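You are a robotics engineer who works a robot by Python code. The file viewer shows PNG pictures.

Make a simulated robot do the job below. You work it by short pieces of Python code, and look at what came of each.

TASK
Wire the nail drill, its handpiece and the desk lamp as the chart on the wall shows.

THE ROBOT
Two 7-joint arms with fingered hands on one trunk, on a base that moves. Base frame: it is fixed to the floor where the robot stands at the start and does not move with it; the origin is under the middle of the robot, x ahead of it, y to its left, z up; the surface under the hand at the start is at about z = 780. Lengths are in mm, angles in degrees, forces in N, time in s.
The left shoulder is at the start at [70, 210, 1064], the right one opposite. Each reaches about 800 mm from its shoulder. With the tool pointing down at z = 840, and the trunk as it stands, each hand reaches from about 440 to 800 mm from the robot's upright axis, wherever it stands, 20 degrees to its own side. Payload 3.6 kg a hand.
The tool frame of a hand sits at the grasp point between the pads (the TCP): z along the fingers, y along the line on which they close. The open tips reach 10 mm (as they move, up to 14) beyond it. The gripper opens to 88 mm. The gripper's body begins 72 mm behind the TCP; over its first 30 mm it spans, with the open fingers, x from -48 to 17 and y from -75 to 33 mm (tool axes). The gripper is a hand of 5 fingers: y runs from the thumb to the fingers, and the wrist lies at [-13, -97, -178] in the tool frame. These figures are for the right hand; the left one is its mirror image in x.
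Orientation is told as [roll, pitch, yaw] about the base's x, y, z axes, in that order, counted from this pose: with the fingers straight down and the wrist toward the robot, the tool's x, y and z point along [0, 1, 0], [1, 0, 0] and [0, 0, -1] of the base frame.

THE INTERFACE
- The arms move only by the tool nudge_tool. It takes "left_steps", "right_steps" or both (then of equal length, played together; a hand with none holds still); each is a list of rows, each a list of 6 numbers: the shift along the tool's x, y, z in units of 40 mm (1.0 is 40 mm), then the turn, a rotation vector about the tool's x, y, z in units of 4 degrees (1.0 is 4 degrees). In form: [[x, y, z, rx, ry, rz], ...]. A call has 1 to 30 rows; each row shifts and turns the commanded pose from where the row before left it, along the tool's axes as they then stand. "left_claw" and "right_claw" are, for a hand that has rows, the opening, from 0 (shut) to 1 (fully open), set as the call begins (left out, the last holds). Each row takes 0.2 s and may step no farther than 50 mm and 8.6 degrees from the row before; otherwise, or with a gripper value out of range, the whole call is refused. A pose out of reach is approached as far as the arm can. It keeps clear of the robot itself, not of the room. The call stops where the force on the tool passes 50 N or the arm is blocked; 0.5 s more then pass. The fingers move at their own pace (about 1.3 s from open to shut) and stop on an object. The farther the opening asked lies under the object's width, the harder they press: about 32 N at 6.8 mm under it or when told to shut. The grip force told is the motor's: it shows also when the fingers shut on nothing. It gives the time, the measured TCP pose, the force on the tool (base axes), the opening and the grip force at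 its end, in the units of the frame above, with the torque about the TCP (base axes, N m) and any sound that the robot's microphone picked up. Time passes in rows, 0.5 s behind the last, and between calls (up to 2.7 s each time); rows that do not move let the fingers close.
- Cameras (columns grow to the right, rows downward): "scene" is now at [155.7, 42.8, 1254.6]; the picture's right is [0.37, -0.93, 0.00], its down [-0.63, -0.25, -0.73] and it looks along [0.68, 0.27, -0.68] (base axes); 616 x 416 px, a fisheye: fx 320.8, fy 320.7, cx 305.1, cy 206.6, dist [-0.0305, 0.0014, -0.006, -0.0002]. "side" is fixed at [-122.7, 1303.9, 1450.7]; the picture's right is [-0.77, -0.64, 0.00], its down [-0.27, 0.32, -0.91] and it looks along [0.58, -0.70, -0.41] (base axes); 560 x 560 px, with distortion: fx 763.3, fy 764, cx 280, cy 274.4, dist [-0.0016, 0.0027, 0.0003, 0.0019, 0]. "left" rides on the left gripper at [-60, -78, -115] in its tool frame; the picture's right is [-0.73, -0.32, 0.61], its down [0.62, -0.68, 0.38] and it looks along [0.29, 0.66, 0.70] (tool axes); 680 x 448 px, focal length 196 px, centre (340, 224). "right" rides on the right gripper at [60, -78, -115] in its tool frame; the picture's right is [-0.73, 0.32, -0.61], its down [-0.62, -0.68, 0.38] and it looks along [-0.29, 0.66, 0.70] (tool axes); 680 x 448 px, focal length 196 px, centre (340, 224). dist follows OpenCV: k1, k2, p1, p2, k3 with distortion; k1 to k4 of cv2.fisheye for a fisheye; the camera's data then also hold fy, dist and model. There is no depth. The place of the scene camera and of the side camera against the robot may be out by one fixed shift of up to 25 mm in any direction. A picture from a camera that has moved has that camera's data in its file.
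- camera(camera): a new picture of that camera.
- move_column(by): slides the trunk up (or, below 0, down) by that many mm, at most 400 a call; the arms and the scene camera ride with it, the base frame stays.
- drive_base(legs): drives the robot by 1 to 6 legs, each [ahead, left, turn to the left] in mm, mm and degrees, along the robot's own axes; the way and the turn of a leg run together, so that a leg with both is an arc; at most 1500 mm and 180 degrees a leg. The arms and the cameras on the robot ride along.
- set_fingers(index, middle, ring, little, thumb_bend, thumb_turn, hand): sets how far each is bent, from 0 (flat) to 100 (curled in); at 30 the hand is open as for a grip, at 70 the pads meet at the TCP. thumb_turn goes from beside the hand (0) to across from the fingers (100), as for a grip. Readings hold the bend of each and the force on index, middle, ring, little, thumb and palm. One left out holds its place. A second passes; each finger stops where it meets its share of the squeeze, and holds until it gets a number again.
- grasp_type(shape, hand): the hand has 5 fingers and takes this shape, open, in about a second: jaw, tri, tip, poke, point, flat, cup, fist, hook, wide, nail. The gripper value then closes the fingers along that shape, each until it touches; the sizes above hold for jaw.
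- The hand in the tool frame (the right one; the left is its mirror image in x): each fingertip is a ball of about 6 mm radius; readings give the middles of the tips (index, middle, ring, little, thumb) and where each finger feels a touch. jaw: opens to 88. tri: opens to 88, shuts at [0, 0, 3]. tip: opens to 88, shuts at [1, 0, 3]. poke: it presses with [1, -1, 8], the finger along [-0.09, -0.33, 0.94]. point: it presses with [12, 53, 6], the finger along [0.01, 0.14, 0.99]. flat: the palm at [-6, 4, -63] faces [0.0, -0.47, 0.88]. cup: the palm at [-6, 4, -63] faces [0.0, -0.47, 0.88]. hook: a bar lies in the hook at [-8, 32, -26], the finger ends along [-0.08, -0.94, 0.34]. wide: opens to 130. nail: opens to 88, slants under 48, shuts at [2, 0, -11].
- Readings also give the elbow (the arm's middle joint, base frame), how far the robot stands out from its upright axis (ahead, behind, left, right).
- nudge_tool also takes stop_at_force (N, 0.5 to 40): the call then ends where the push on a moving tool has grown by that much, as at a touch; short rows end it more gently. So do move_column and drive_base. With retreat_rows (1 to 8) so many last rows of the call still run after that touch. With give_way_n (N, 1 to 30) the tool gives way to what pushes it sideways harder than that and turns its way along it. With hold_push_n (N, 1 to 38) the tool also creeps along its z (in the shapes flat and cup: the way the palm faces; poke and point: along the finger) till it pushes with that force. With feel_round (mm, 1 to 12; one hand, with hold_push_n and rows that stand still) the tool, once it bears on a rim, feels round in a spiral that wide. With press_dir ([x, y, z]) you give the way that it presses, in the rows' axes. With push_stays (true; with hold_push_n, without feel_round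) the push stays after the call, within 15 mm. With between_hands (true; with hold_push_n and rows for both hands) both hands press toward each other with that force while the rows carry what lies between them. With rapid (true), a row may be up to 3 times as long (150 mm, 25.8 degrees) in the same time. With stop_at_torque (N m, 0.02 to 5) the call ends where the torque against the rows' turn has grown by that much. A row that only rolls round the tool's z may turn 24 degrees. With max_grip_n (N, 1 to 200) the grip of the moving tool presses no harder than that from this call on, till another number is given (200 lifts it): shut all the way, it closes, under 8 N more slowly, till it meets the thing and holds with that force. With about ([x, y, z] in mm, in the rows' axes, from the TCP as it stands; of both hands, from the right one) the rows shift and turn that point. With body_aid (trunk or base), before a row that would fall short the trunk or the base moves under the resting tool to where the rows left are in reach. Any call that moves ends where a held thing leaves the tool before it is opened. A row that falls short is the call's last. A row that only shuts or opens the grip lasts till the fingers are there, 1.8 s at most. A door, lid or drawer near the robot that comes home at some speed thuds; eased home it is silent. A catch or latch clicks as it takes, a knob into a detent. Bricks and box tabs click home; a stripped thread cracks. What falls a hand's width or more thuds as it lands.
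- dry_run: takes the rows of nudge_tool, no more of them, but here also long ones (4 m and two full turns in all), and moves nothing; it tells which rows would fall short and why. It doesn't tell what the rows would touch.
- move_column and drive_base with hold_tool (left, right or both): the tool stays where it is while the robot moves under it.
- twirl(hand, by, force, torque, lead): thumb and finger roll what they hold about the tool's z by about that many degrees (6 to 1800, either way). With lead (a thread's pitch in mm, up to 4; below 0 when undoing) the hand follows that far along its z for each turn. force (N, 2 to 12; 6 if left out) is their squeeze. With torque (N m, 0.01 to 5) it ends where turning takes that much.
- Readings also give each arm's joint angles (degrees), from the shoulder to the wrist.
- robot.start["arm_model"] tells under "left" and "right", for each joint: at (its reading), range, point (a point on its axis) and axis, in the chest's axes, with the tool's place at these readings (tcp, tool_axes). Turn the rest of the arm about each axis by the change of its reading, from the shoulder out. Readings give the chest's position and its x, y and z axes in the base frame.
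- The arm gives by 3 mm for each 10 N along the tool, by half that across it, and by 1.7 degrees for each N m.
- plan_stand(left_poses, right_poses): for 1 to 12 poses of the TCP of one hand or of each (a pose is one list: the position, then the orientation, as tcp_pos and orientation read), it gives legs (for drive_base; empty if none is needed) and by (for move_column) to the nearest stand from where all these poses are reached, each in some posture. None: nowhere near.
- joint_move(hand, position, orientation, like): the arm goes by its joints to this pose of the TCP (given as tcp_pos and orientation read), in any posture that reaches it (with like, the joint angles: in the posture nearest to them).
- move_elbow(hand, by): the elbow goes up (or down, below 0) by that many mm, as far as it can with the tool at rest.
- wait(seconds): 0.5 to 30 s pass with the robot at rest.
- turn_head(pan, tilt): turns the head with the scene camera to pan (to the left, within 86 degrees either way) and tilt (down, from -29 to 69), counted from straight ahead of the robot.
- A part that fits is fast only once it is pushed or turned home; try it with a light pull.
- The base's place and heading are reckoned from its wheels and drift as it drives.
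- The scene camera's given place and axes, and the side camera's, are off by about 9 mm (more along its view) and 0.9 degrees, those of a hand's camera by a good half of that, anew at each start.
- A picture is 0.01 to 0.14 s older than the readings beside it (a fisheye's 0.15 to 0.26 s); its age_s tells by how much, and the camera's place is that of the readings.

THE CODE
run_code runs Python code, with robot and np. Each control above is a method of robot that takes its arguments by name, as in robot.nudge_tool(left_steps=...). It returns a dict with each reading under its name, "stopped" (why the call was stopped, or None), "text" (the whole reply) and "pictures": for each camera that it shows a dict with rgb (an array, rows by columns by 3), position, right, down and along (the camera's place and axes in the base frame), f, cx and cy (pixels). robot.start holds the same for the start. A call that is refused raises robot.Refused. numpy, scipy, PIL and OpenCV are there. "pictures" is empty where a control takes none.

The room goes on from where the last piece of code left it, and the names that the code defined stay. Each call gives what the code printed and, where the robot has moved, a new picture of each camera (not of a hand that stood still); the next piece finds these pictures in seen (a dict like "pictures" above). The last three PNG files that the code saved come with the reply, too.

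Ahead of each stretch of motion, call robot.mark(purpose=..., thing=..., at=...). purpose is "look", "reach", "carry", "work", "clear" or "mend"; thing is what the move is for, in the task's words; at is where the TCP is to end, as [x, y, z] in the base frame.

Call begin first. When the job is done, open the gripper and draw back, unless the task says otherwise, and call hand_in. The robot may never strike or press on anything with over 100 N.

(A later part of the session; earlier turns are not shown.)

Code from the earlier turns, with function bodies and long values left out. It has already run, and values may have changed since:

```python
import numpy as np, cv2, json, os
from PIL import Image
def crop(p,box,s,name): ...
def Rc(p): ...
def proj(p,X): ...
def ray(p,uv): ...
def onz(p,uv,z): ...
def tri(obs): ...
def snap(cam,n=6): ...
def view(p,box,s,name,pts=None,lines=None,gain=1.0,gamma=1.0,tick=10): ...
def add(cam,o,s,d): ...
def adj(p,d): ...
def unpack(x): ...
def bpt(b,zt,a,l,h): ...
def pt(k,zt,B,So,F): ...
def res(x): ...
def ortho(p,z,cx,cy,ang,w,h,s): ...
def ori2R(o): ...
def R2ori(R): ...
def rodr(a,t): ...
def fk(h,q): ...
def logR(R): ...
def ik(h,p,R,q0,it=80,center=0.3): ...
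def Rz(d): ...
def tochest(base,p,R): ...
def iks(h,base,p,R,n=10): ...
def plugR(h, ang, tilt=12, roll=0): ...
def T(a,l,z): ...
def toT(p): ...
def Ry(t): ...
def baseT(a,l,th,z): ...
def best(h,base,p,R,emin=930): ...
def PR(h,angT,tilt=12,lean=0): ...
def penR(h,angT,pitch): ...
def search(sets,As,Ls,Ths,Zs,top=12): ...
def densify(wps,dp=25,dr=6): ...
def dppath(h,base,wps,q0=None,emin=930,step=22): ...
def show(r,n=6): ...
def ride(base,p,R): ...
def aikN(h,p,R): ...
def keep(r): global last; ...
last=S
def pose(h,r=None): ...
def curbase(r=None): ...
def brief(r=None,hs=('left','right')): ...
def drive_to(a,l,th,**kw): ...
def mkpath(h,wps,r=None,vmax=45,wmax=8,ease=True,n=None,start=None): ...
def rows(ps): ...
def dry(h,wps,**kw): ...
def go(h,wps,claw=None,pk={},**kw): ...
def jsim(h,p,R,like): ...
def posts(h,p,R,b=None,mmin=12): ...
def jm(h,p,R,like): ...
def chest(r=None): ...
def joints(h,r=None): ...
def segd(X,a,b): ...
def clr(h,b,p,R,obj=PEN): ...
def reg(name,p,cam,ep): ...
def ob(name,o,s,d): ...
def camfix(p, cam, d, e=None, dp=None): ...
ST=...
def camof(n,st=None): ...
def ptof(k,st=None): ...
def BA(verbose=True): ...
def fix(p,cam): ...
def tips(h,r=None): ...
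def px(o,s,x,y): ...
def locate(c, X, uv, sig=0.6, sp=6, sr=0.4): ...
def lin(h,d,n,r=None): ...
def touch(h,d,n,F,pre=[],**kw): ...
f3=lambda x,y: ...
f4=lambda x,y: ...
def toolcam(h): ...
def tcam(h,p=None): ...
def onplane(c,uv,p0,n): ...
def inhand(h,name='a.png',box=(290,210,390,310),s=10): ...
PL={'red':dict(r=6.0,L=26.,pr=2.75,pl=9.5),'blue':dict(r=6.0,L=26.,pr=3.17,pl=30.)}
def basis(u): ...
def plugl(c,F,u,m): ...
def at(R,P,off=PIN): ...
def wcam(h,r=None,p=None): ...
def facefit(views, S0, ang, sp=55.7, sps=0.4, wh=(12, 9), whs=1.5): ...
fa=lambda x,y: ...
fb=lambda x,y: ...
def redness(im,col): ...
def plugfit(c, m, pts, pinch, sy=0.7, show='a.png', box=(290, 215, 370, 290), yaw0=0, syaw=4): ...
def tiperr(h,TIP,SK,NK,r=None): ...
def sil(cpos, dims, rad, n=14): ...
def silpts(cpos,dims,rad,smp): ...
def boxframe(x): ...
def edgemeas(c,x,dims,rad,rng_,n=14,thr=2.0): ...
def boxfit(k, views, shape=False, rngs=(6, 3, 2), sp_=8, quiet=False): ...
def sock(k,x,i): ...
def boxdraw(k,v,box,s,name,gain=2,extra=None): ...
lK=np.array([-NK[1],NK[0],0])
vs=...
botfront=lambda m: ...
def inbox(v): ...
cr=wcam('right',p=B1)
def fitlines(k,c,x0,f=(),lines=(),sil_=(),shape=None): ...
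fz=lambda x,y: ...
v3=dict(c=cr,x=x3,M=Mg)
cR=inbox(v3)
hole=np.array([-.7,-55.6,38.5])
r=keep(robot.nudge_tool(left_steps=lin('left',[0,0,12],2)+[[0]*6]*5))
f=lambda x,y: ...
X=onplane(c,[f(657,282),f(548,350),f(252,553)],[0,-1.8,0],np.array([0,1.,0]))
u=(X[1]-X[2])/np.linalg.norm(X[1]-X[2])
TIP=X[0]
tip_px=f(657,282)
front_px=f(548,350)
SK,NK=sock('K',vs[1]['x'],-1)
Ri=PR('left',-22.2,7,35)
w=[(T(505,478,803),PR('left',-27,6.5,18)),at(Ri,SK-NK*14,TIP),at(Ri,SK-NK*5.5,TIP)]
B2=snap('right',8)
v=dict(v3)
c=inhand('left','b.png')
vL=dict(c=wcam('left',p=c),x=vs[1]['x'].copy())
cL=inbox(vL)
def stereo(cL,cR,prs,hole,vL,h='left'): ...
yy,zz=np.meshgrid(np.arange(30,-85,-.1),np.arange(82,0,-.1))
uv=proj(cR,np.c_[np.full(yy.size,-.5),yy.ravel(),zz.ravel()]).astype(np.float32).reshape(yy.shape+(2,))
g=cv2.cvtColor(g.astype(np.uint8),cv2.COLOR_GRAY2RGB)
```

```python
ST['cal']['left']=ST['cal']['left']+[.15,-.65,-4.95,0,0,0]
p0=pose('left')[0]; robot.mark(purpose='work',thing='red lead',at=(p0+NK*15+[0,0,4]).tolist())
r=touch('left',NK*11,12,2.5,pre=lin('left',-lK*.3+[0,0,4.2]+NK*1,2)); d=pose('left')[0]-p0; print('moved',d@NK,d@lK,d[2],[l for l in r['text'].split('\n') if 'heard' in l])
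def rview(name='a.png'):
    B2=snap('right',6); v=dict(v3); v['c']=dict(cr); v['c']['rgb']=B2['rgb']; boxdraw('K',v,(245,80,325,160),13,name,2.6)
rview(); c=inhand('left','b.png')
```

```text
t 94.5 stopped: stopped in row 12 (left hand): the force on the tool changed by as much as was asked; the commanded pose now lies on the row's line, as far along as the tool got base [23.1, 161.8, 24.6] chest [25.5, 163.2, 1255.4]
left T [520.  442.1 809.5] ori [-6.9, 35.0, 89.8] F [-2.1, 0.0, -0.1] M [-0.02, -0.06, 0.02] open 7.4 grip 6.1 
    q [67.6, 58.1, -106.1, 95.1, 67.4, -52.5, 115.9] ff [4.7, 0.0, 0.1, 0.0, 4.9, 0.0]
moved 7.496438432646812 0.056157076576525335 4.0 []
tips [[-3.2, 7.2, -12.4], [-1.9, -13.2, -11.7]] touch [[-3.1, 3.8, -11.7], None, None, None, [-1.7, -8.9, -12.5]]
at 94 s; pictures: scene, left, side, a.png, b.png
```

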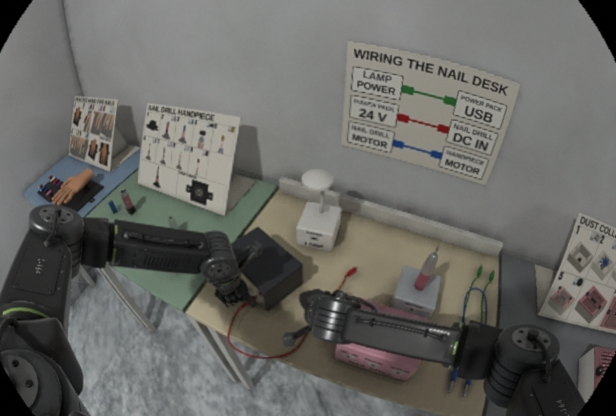

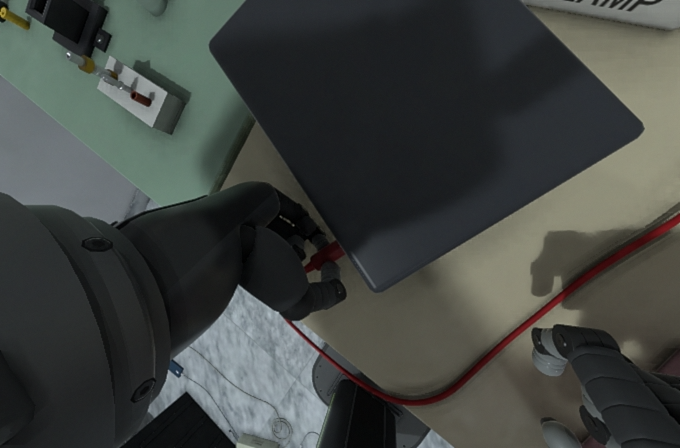

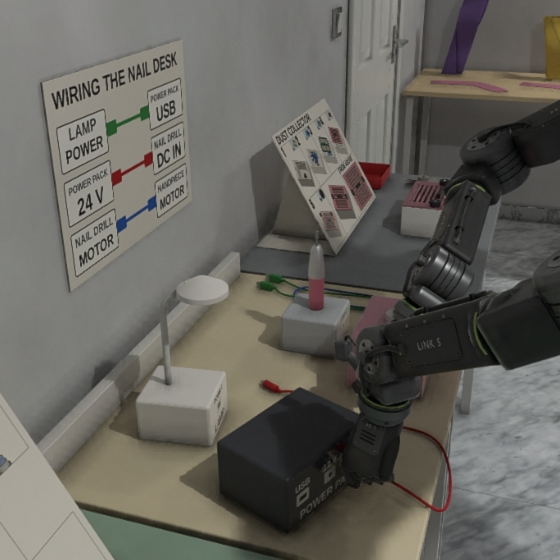

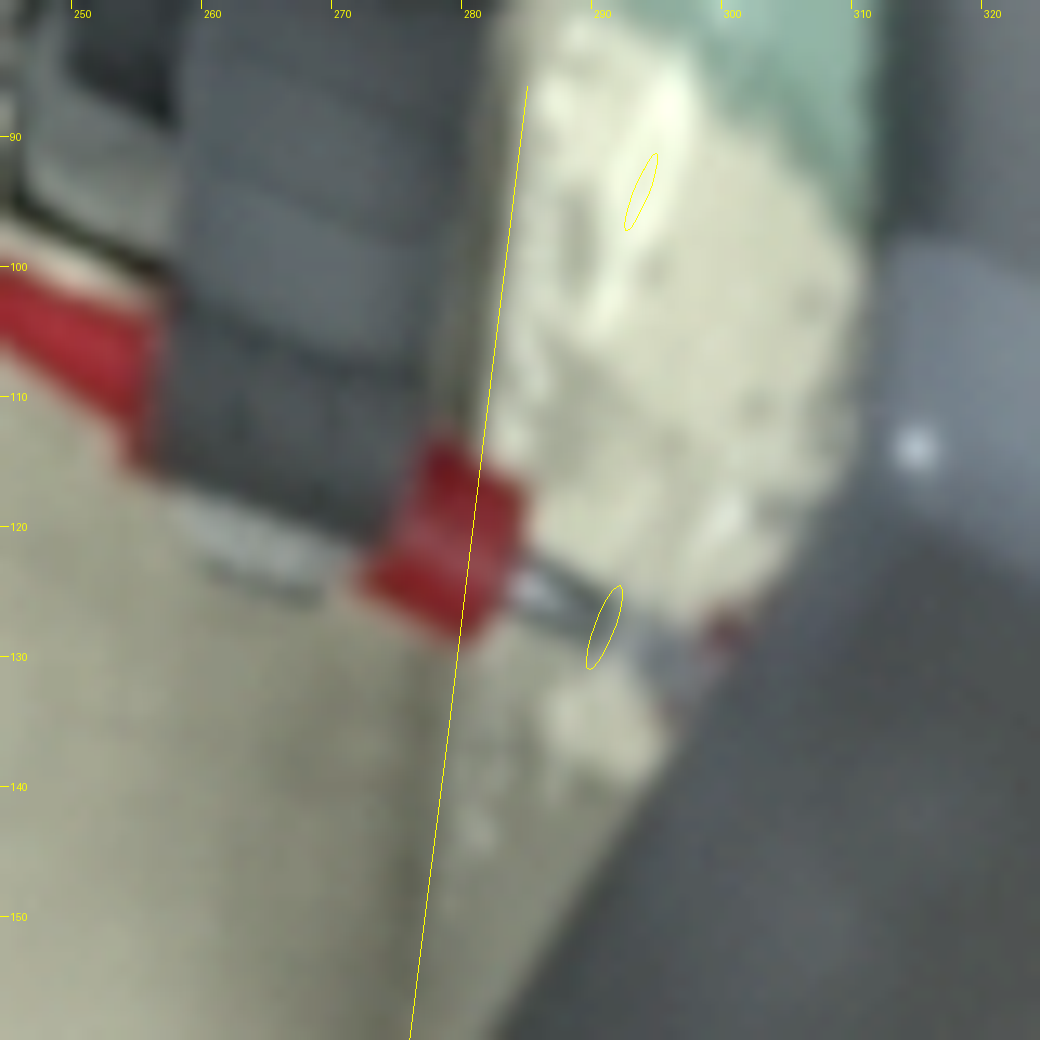

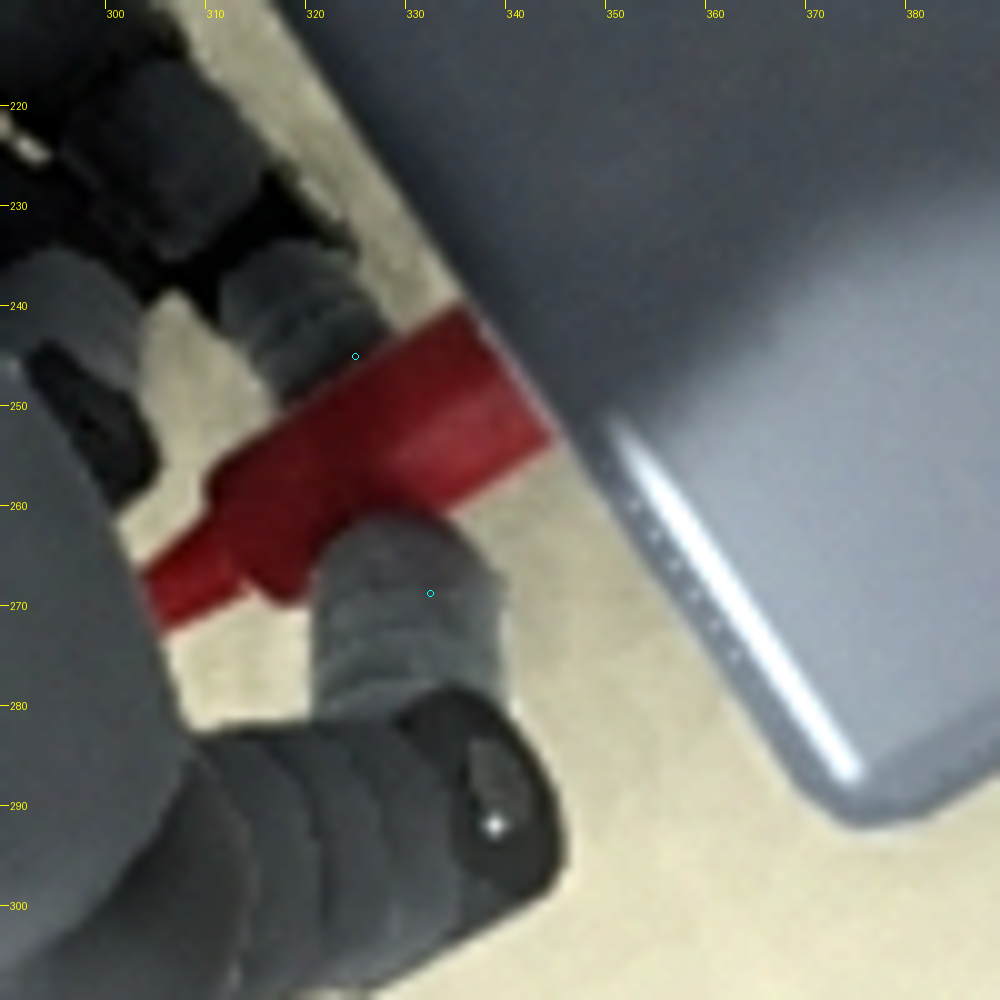

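```python
def heard(r=None): print([l for l in (r or last)['text'].split('\n') if 'heard' in l])
r=touch('left',NK*8,11,4); d=pose('left')[0]-p0; print('moved',d@NK,d@lK,d[2]); heard()
rview(); c=inhand('left','b.png')
```

```text
t 96.9 stopped: None base [23.1, 161.8, 24.6] chest [25.0, 163.2, 1255.4]
left T [526.9 439.8 807.2] ori [-6.8, 35.0, 89.8] F [-4.3, 0.5, 0.1] M [0.0, -0.08, 0.02] open 7.5 grip 6.0 
    q [67.5, 57.0, -105.8, 93.7, 68.1, -52.6, 115.2] ff [4.4, 0.0, 0.0, 0.0, 4.8, 0.1]
moved 14.795040307359042 0.5108054103000286 1.7000000000000455
[]
tips [[-3.2, 7.2, -12.4], [-1.9, -13.2, -11.7]] touch [[-3.4, 4.3, -11.3], None, None, None, [-3.4, -8.9, -12.2]]
at 97 s; pictures: scene, left, side, a.png, b.png
```

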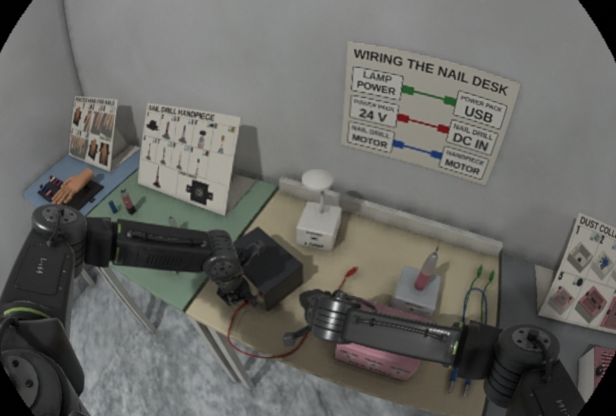

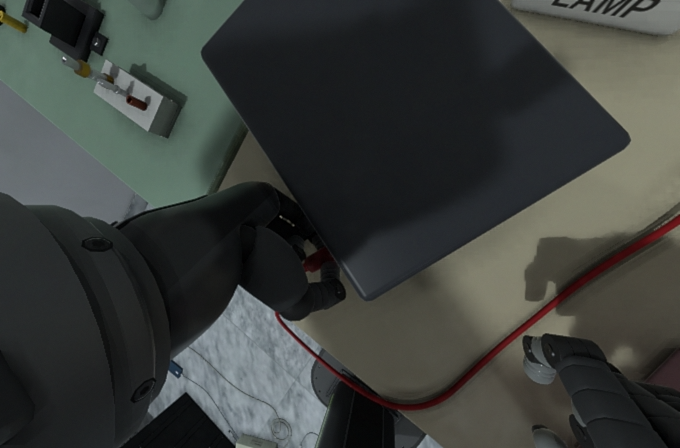

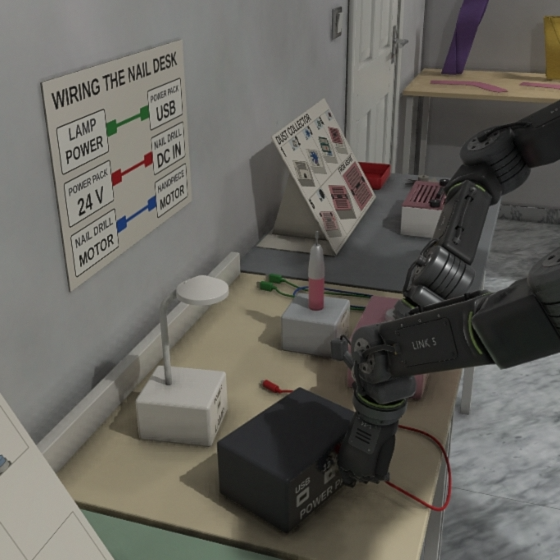

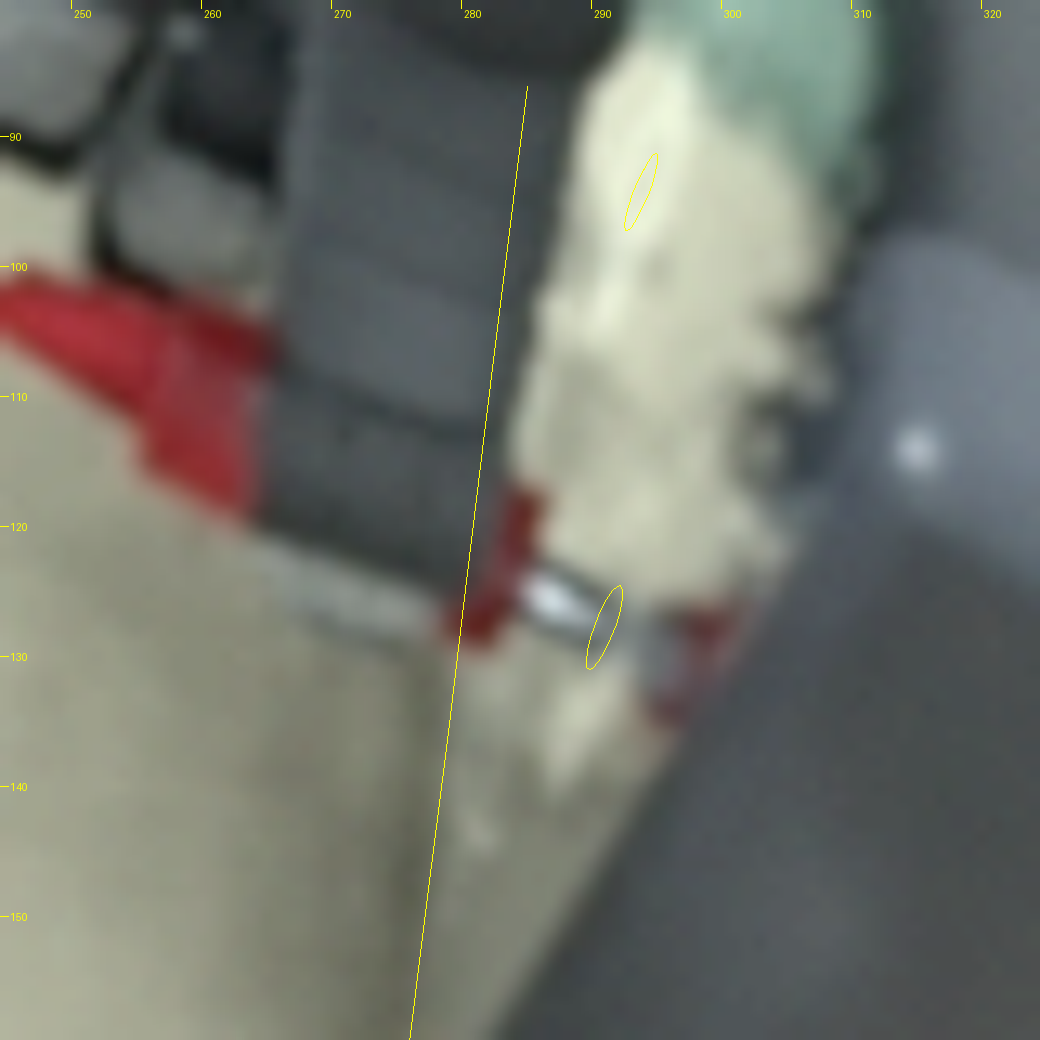

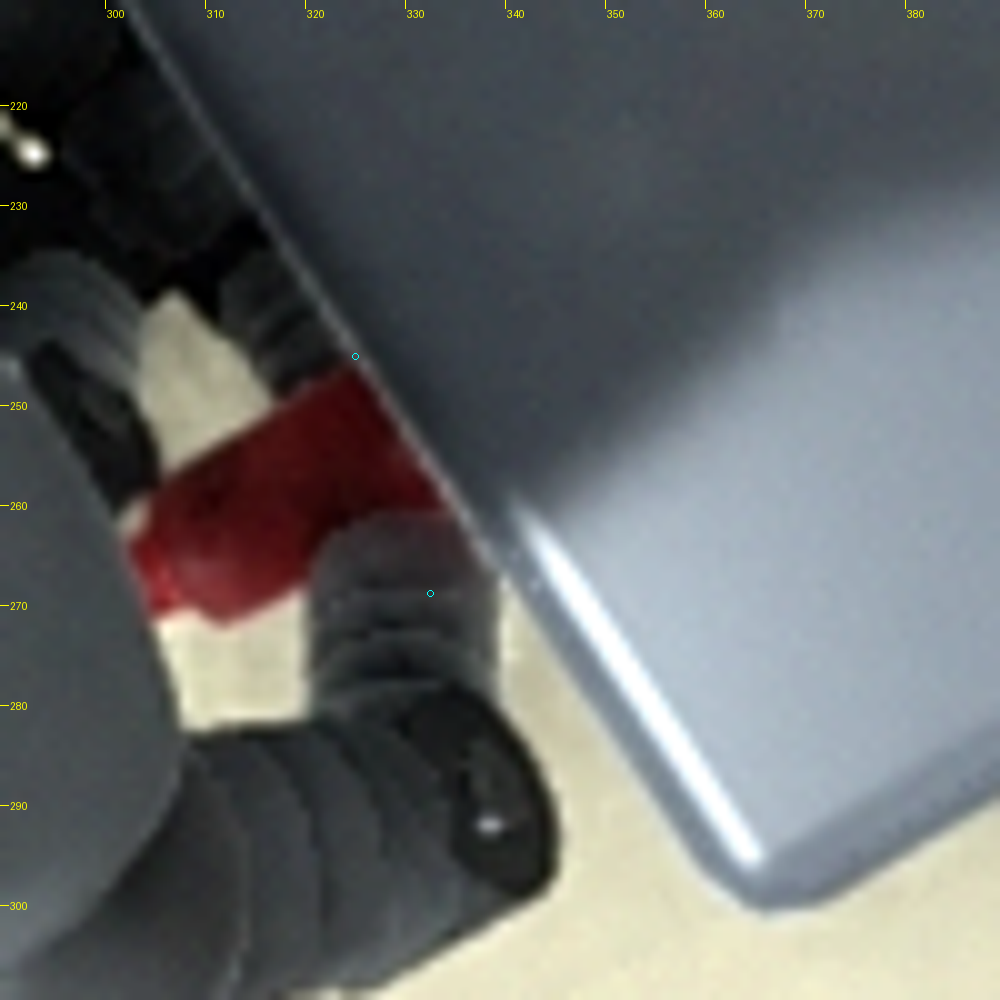

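```python
PIN=np.array([-2.6,-2.4,-11.])
p,R=pose('left'); P_=p+R@PIN; R2=R@rodr(np.array([0,1.,0]),np.radians(-7))
ps=mkpath('left',[at(R2,P_+NK*7.5+R[:,2]*.8,PIN)],n=9,ease=False)
r=keep(robot.nudge_tool(left_steps=[[0]*6]*2+rows(ps),left_claw=0,max_grip_n=13,stop_at_force=9)); brief(r,('left',)); heard(); pp,RR=pose('left'); d=pp+RR@PIN-P_; print('pinch moved',d@NK,d@lK,d[2])
rview(); c=inhand('left','b.png')
```

```text
t 99.5 stopped: None base [23.0, 161.8, 24.6] chest [22.9, 162.9, 1253.5]
left T [531.6 435.1 805.9] ori [-13.8, 35.1, 89.6] F [-9.7, -2.9, -3.1] M [0.07, -0.07, 0.04] open 3.7 grip 13.4 
    q [65.1, 58.6, -104.5, 95.7, 62.2, -47.5, 122.9] ff [9.2, 1.8, 0.1, 0.1, 10.8, 0.0]
[]
pinch moved 4.758374323309669 -2.4994175010379047 -1.2487626299811154
tips [[-3.5, 5.8, -10.2], [0.1, -11.2, -12.2]] touch [[-2.9, 2.9, -11.8], [9.8, 2.2, -25.6], None, None, [-1.5, -7.9, -13.8]]
at 100 s; pictures: scene, left, side, a.png, b.png
```

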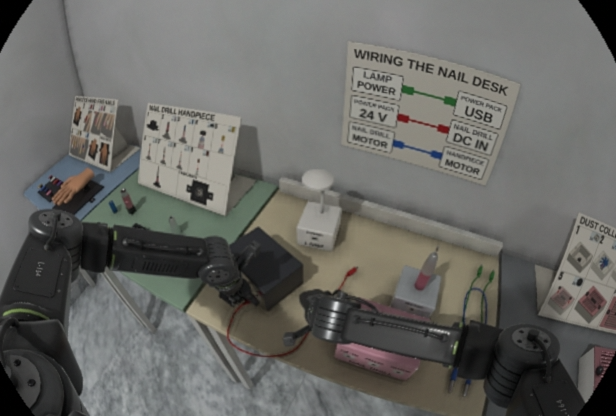

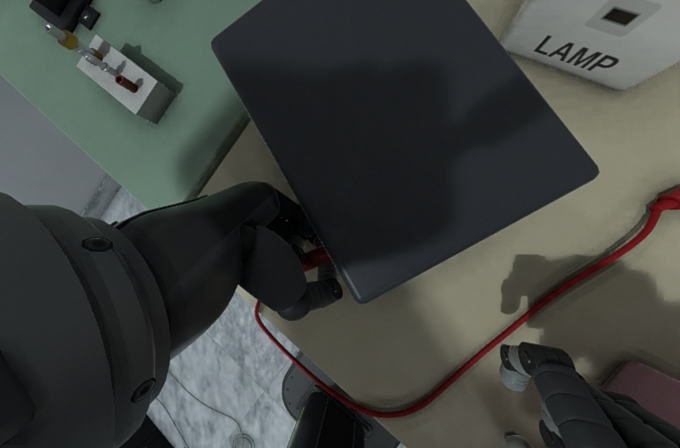

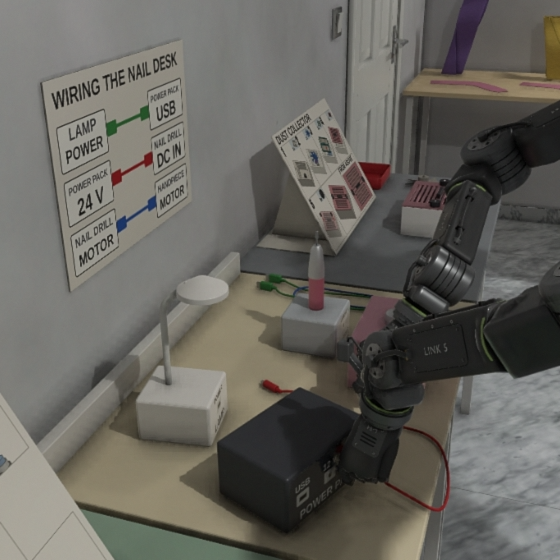

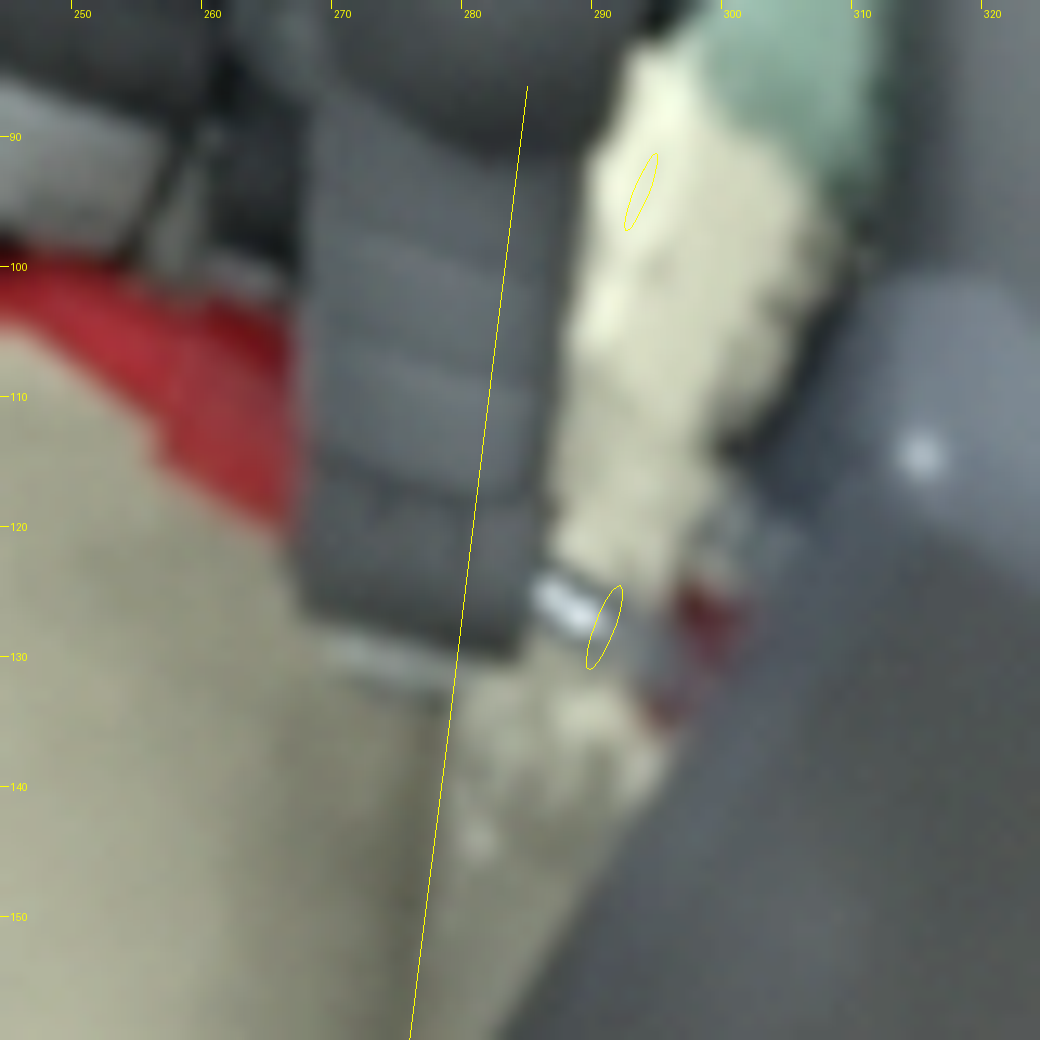

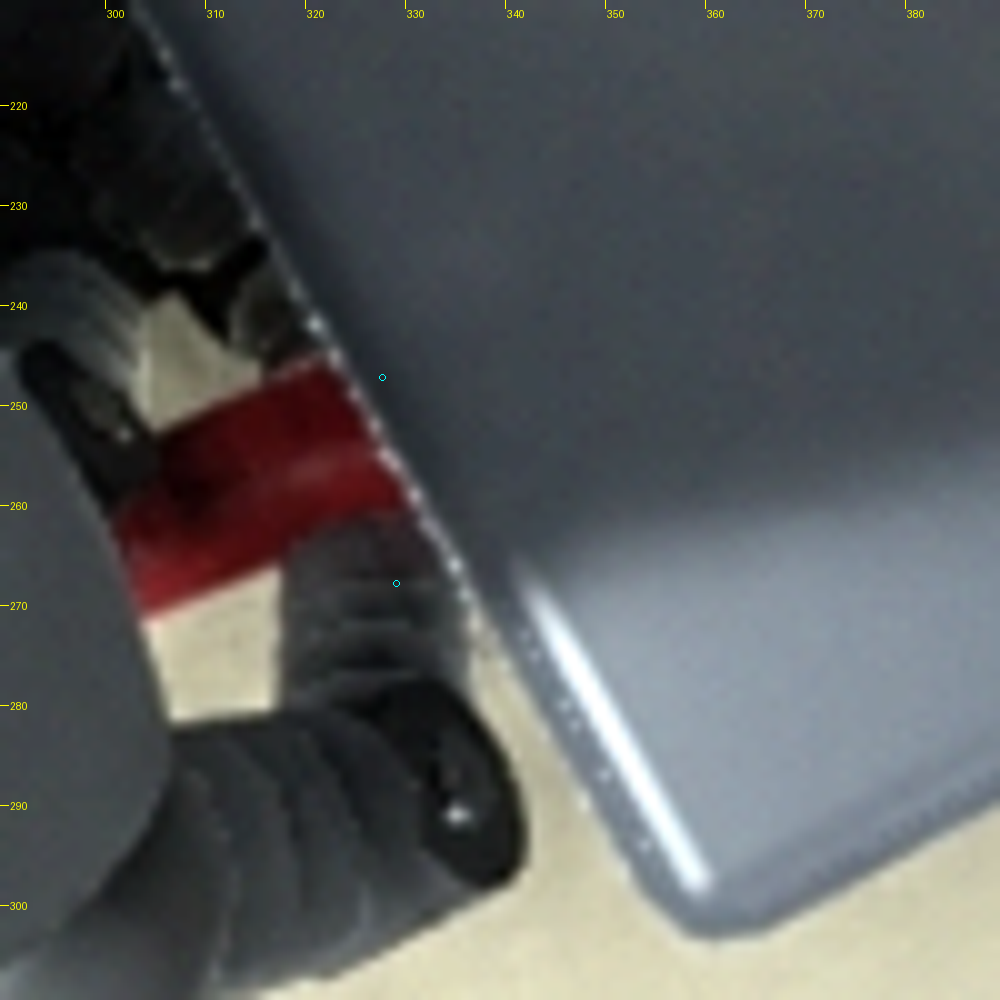

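```python
p,R=pose('left')
r=keep(robot.nudge_tool(left_steps=lin('left',-NK*2.5+R[:,2]*.8,2))); brief(r,('left',))
r=keep(robot.nudge_tool(left_steps=[[0]*6]*2,left_claw=0.25,max_grip_n=6)); brief(r,('left',)); heard()
rview(); c=inhand('left','b.png')
```

```text
t 100.2 stopped: None base [23.1, 161.8, 24.6] chest [23.4, 162.8, 1253.5]
left T [531.4 434.9 805.6] ori [-13.9, 35.1, 89.6] F [-7.1, -2.2, -3.5] M [0.03, -0.06, 0.02] open 3.6 grip 13.6 
    q [65.0, 58.6, -104.5, 95.8, 62.0, -47.4, 123.1] ff [9.2, 1.8, 0.0, 0.0, 10.4, 0.1]
t 102.8 stopped: None base [23.1, 161.8, 24.6] chest [25.5, 162.7, 1254.8]
left T [531.9 435.6 805.3] ori [-13.8, 35.1, 89.6] F [-0.3, 1.3, 1.0] M [-0.02, 0.0, -0.03] open 23.0 grip 0.2 
    q [64.9, 58.8, -104.4, 96.1, 61.7, -47.4, 123.2] ff [0.0, 1.7, 0.0, 0.0, 0.1, 0.0]
[]
tips [[-1.9, 16.8, -10.4], [-1.4, -17.6, -12.3]] touch [None, [9.1, 0.2, -20.0], None, None, None]
at 103 s; pictures: scene, left, side, a.png, b.png
```

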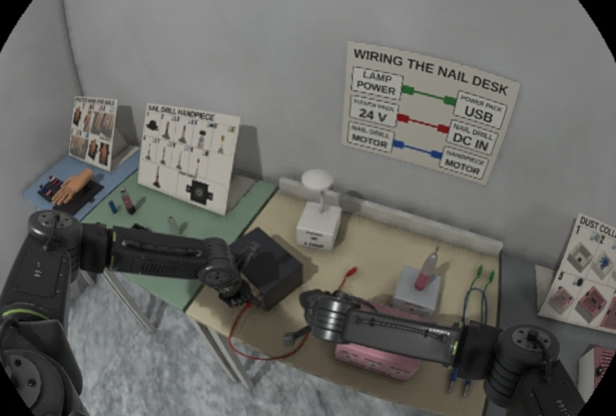

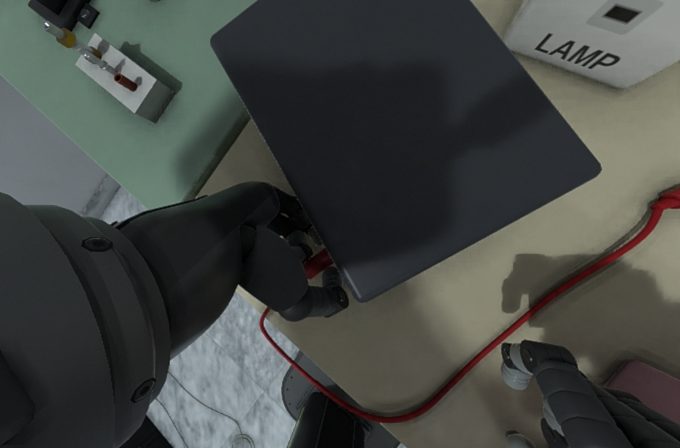

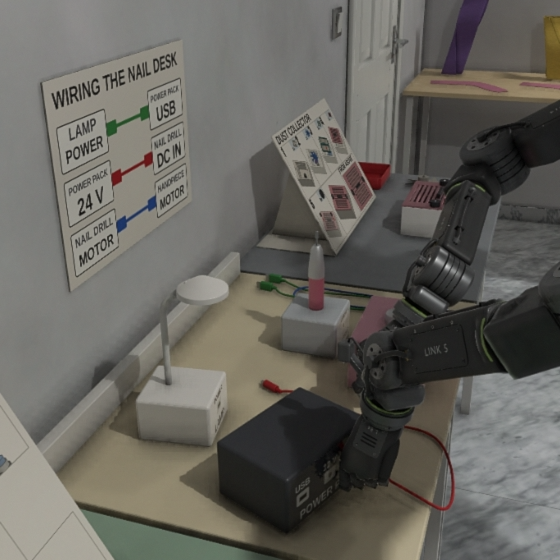

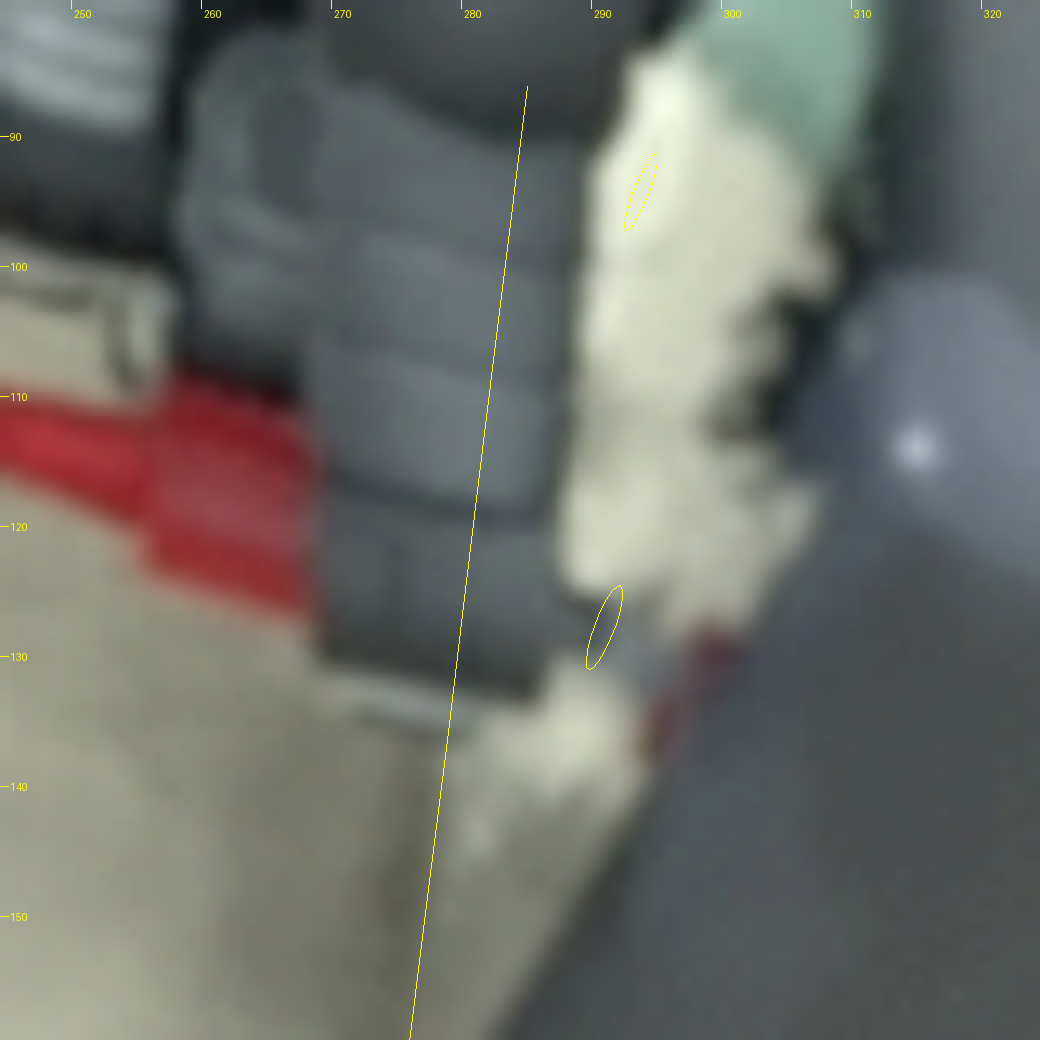

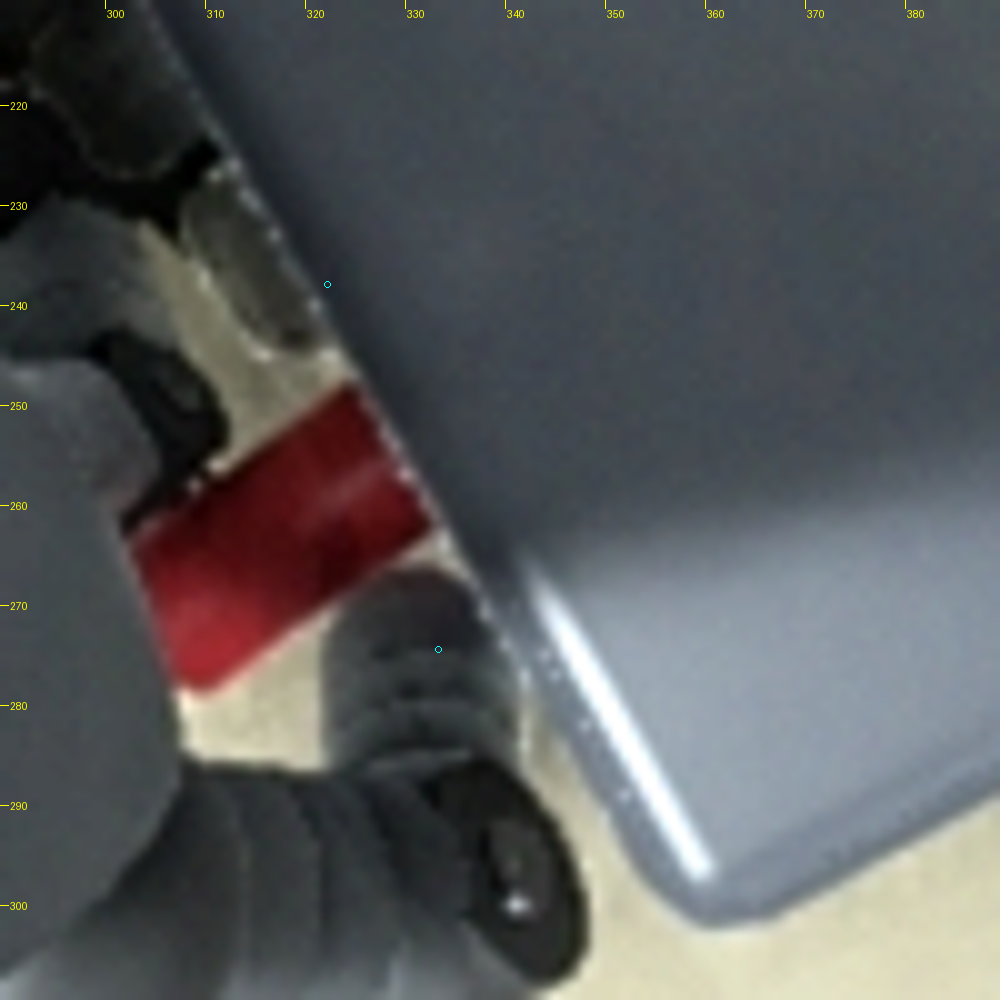

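```python
vL=dict(c=wcam('left',p=c),x=vs[1]['x']+np.r_[0,0,4,0,0,0]); boxfit('K',[vL],rngs=(6,3,2)); SK,NK=sock('K',vL['x'],-1); SK=SK-NK*.7; lK=np.array([-NK[1],NK[0],0]); print(toT(SK))
p,R=pose('left'); PIN=np.array([-2.2,-2.0,-11.3]); tiperr('left',PIN,SK,NK)
Ri=PR('left',-22.1,8,35)
robot.mark(purpose='work',thing='red lead',at=at(Ri,SK-NK*32,PIN)[0].tolist())
go('left',[(p-R[:,2]*4-NK*1,R),at(Ri,SK-NK*28-R[:,2]*3,PIN),at(Ri,SK-NK*39,PIN)],pk=dict(vmax=6)); tiperr('left',PIN,SK,NK)
def rview(name='a.png',box=(230,80,320,150)):
    B2=snap('right',6); v=dict(v3); v['c']=dict(cr); v['c']['rgb']=B2['rgb']; O,Q=boxframe(v3['x']); boxdraw('K',v,box,13,name,2.6,extra=[proj(cr,[O+Q@hole,O+Q@(hole-[55,0,0])])])
rview(); c=inhand('left','b.png')
```

```text
view 0 n 38 [565.22 488.76 780.18] [-22.04   0.19   0.03] sd [0.22 0.15 0.26 0.1 ]
[543.68 437.36 818.49]
tip: depth -10.8 left -1.1 up -2.6
t 104.7 stopped: None base [23.1, 161.8, 24.6] chest [25.5, 162.5, 1254.8]
left T [507.2 448.4 808.9] ori [-8.0, 34.9, 89.8] F [-0.1, -0.3, 0.1] M [-0.02, -0.03, 0.01] open 22.8 grip 0.1 
    q [65.9, 61.3, -105.1, 98.4, 64.7, -51.5, 118.0] ff [0.0, 0.0, 0.0, 0.0, 0.0, 0.1]
tip: depth -37.4 left 1.5 up 1.0
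tips [[-1.9, 16.8, -10.4], [-1.4, -17.6, -12.3]] touch None
at 105 s; pictures: scene, left, side, a.png, b.png
```

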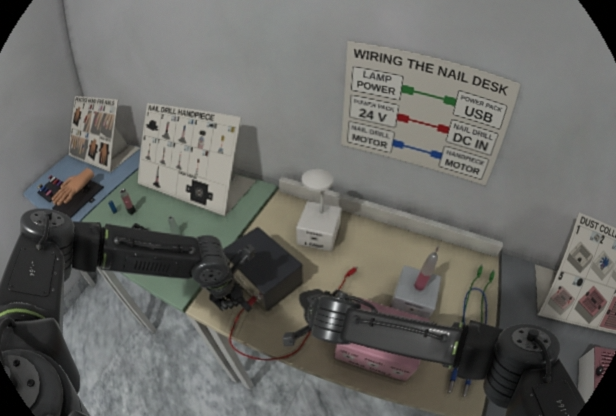

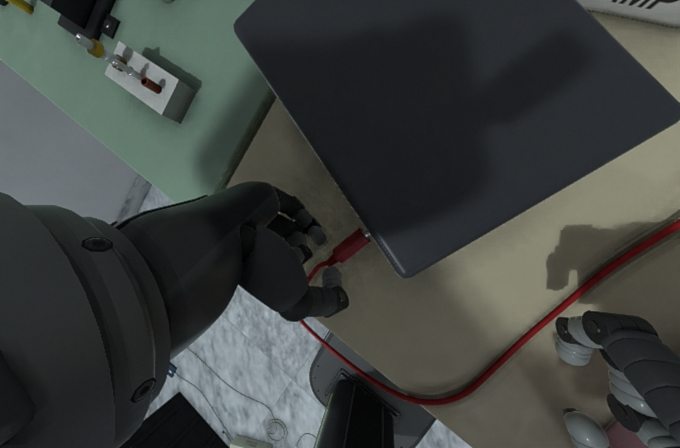

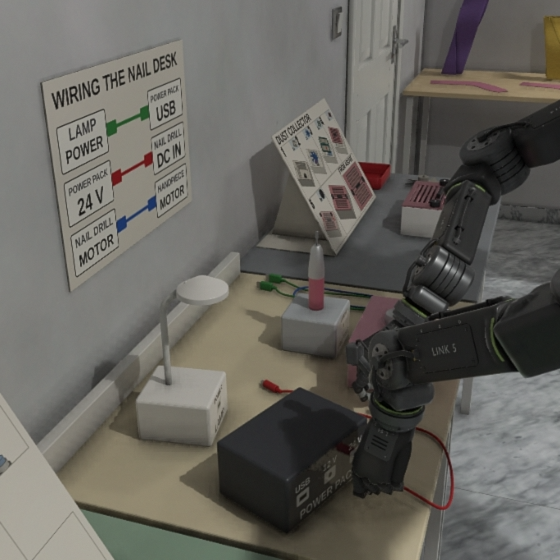

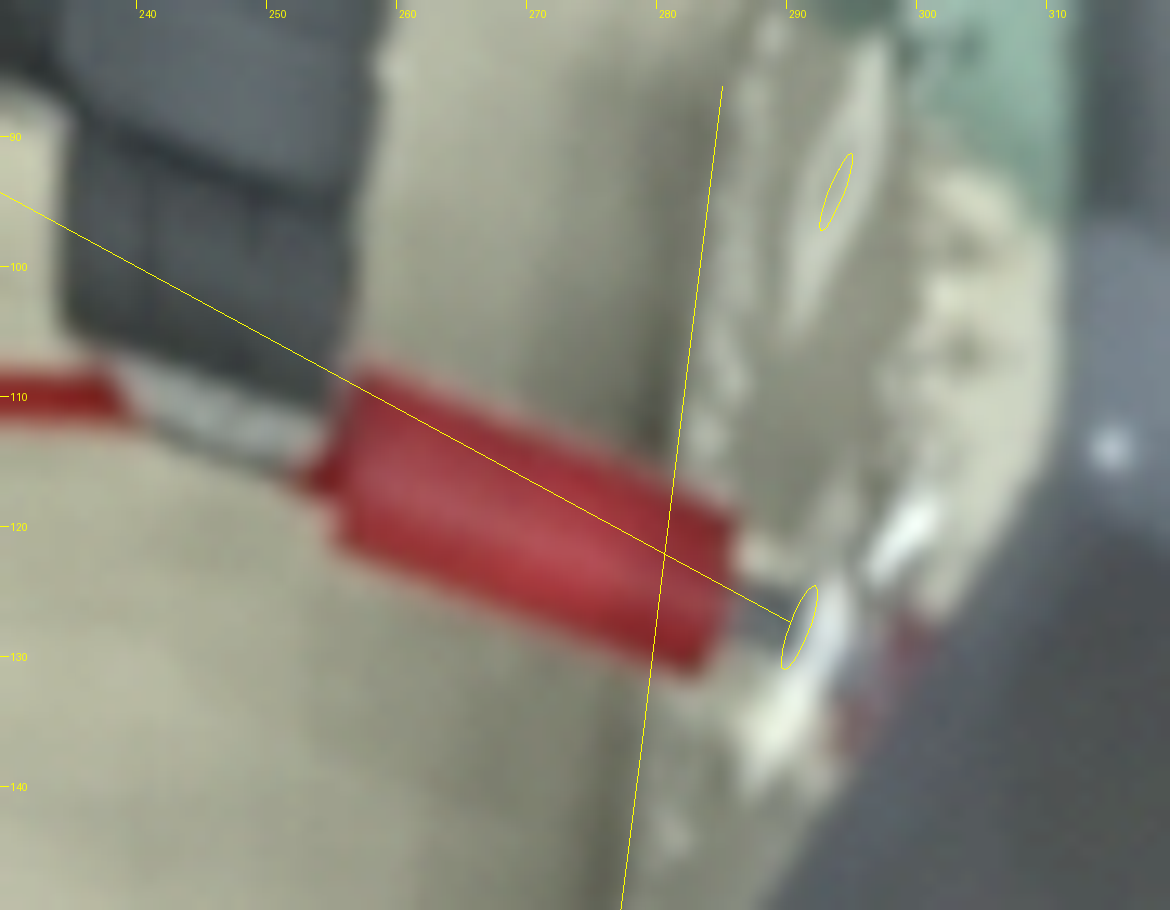

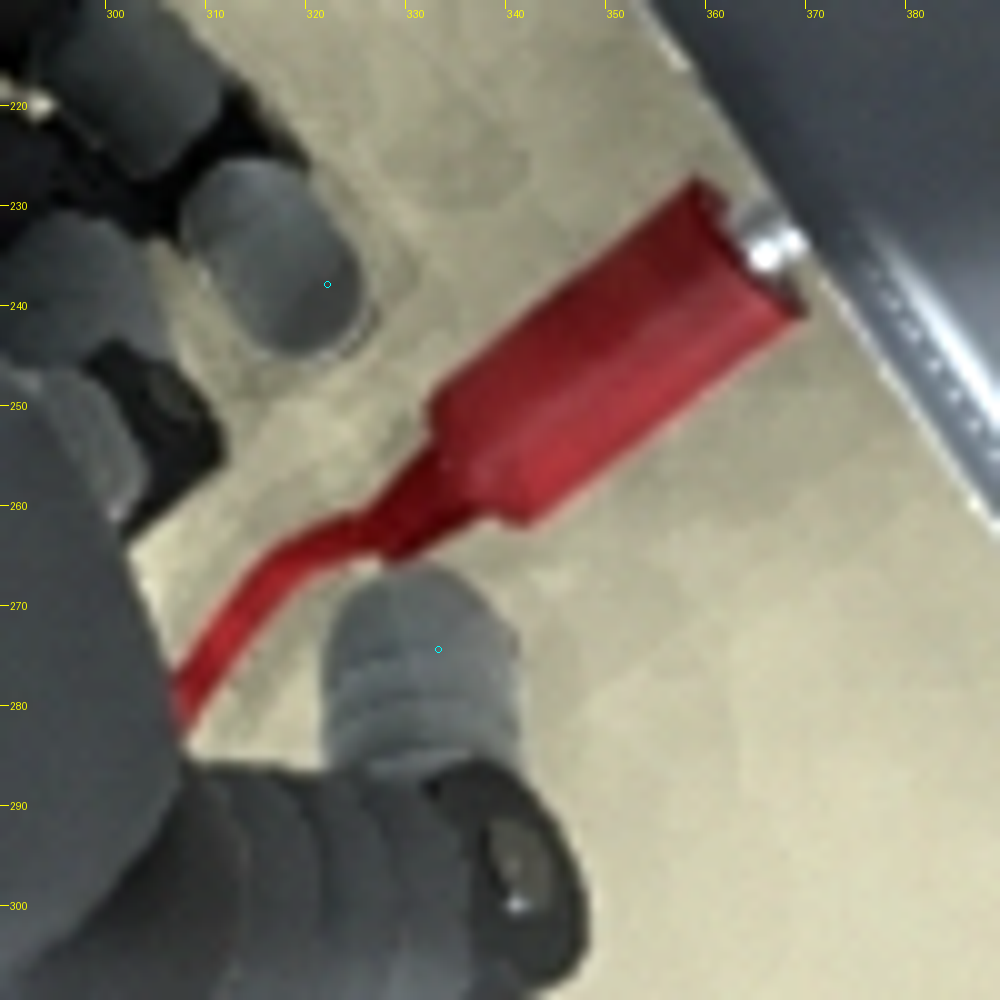

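```python
import inspect
print(SK,NK,lK,PIN)
print(pose('left'))
```

```text
[342.38 607.99 818.49] [ 1. -0. -0.] [0. 1. 0.] [ -2.2  -2.  -11.3]
(array([304.4, 604.7, 808.9]), array([[-0.99,  0.  ,  0.14],
       [-0.08,  0.82, -0.57],
       [-0.11, -0.57, -0.81]]))
at 105 s; pictures: none, as the robot has not moved
```

```python
rview('a.png'); c=inhand('left','b.png'); 
s=snap('left',4); view(s,(0,0,680,448),1.6,'c.png',tick=50)
print(last['text'])
```

```text
tips [[-1.9, 16.8, -10.4], [-1.4, -17.6, -12.3]] touch None
time: 104.7
left_tcp_pos: [304.4, 604.7, 808.9]
left_orientation: [-8.0, 34.9, 89.8]
left_contact_force: [-0.1, -0.3, 0.1]
left_ft_torque: [-0.02, -0.03, 0.01]
left_opening: 22.8
left_gripper_force: 0.1
left_shape: nail
left_bend: [71.0, 93.0, 95.0, 96.0, 50.0, 100.0]
left_finger forces: [0.0, 0.0, 0.0, 0.0, 0.0, 0.1]
left_fingertips: [[-1.9, 16.8, -10.4], [7.9, -2.7, -38.5], [20.5, -6.3, -46.0], [31.2, -7.9, -52.6], [-1.4, -17.6, -12.3]]
left_joint angles: [65.9, 61.3, -105.1, 98.4, 64.7, -51.5, 118.0]
left_elbow: [31.5, 679.2, 1178.4]
right_tcp_pos: [386.5, 480.5, 823.6]
right_orientation: [0.0, -0.1, 61.8]
right_contact_force: [-1.3, -0.8, 0.4]
right_ft_torque: [0.04, 0.01, -0.02]
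right_opening: 24.7
right_gripper_force: 0.1
right_shape: nail
right_bend: [70.0, 93.0, 95.0, 96.0, 50.0, 100.0]
right_finger forces: [0.0, 0.0, 0.0, 0.1, 0.0, 0.1]
right_fingertips: [[1.6, 18.1, -10.7], [-8.0, -2.8, -40.3], [-21.3, -5.6, -46.5], [-30.3, -7.0, -51.7], [1.3, -19.0, -11.8]]
right_joint angles: [60.5, 3.8, -101.5, 80.2, 27.7, -51.2, 63.2]
right_elbow: [413.8, 117.3, 1099.6]
left joints allow a turn about the tool's z of: [140.0, -80.0]
trunk travel left (down, up): [-791.0, 149.0]
robot x, y, heading: [23.1, 161.8, 24.6]
stands out: [511.0, 267.0, 538.0, 270.0]
chest position: [25.5, 162.5, 1254.8]
chest axes: [[0.9081, 0.4189, -0.0027], [-0.4189, 0.9081, -0.0015], [0.0018, 0.0025, 1.0]]
head pan, tilt: [21.8, 42.9]
at 105 s; pictures: a.png, b.png, c.png
```

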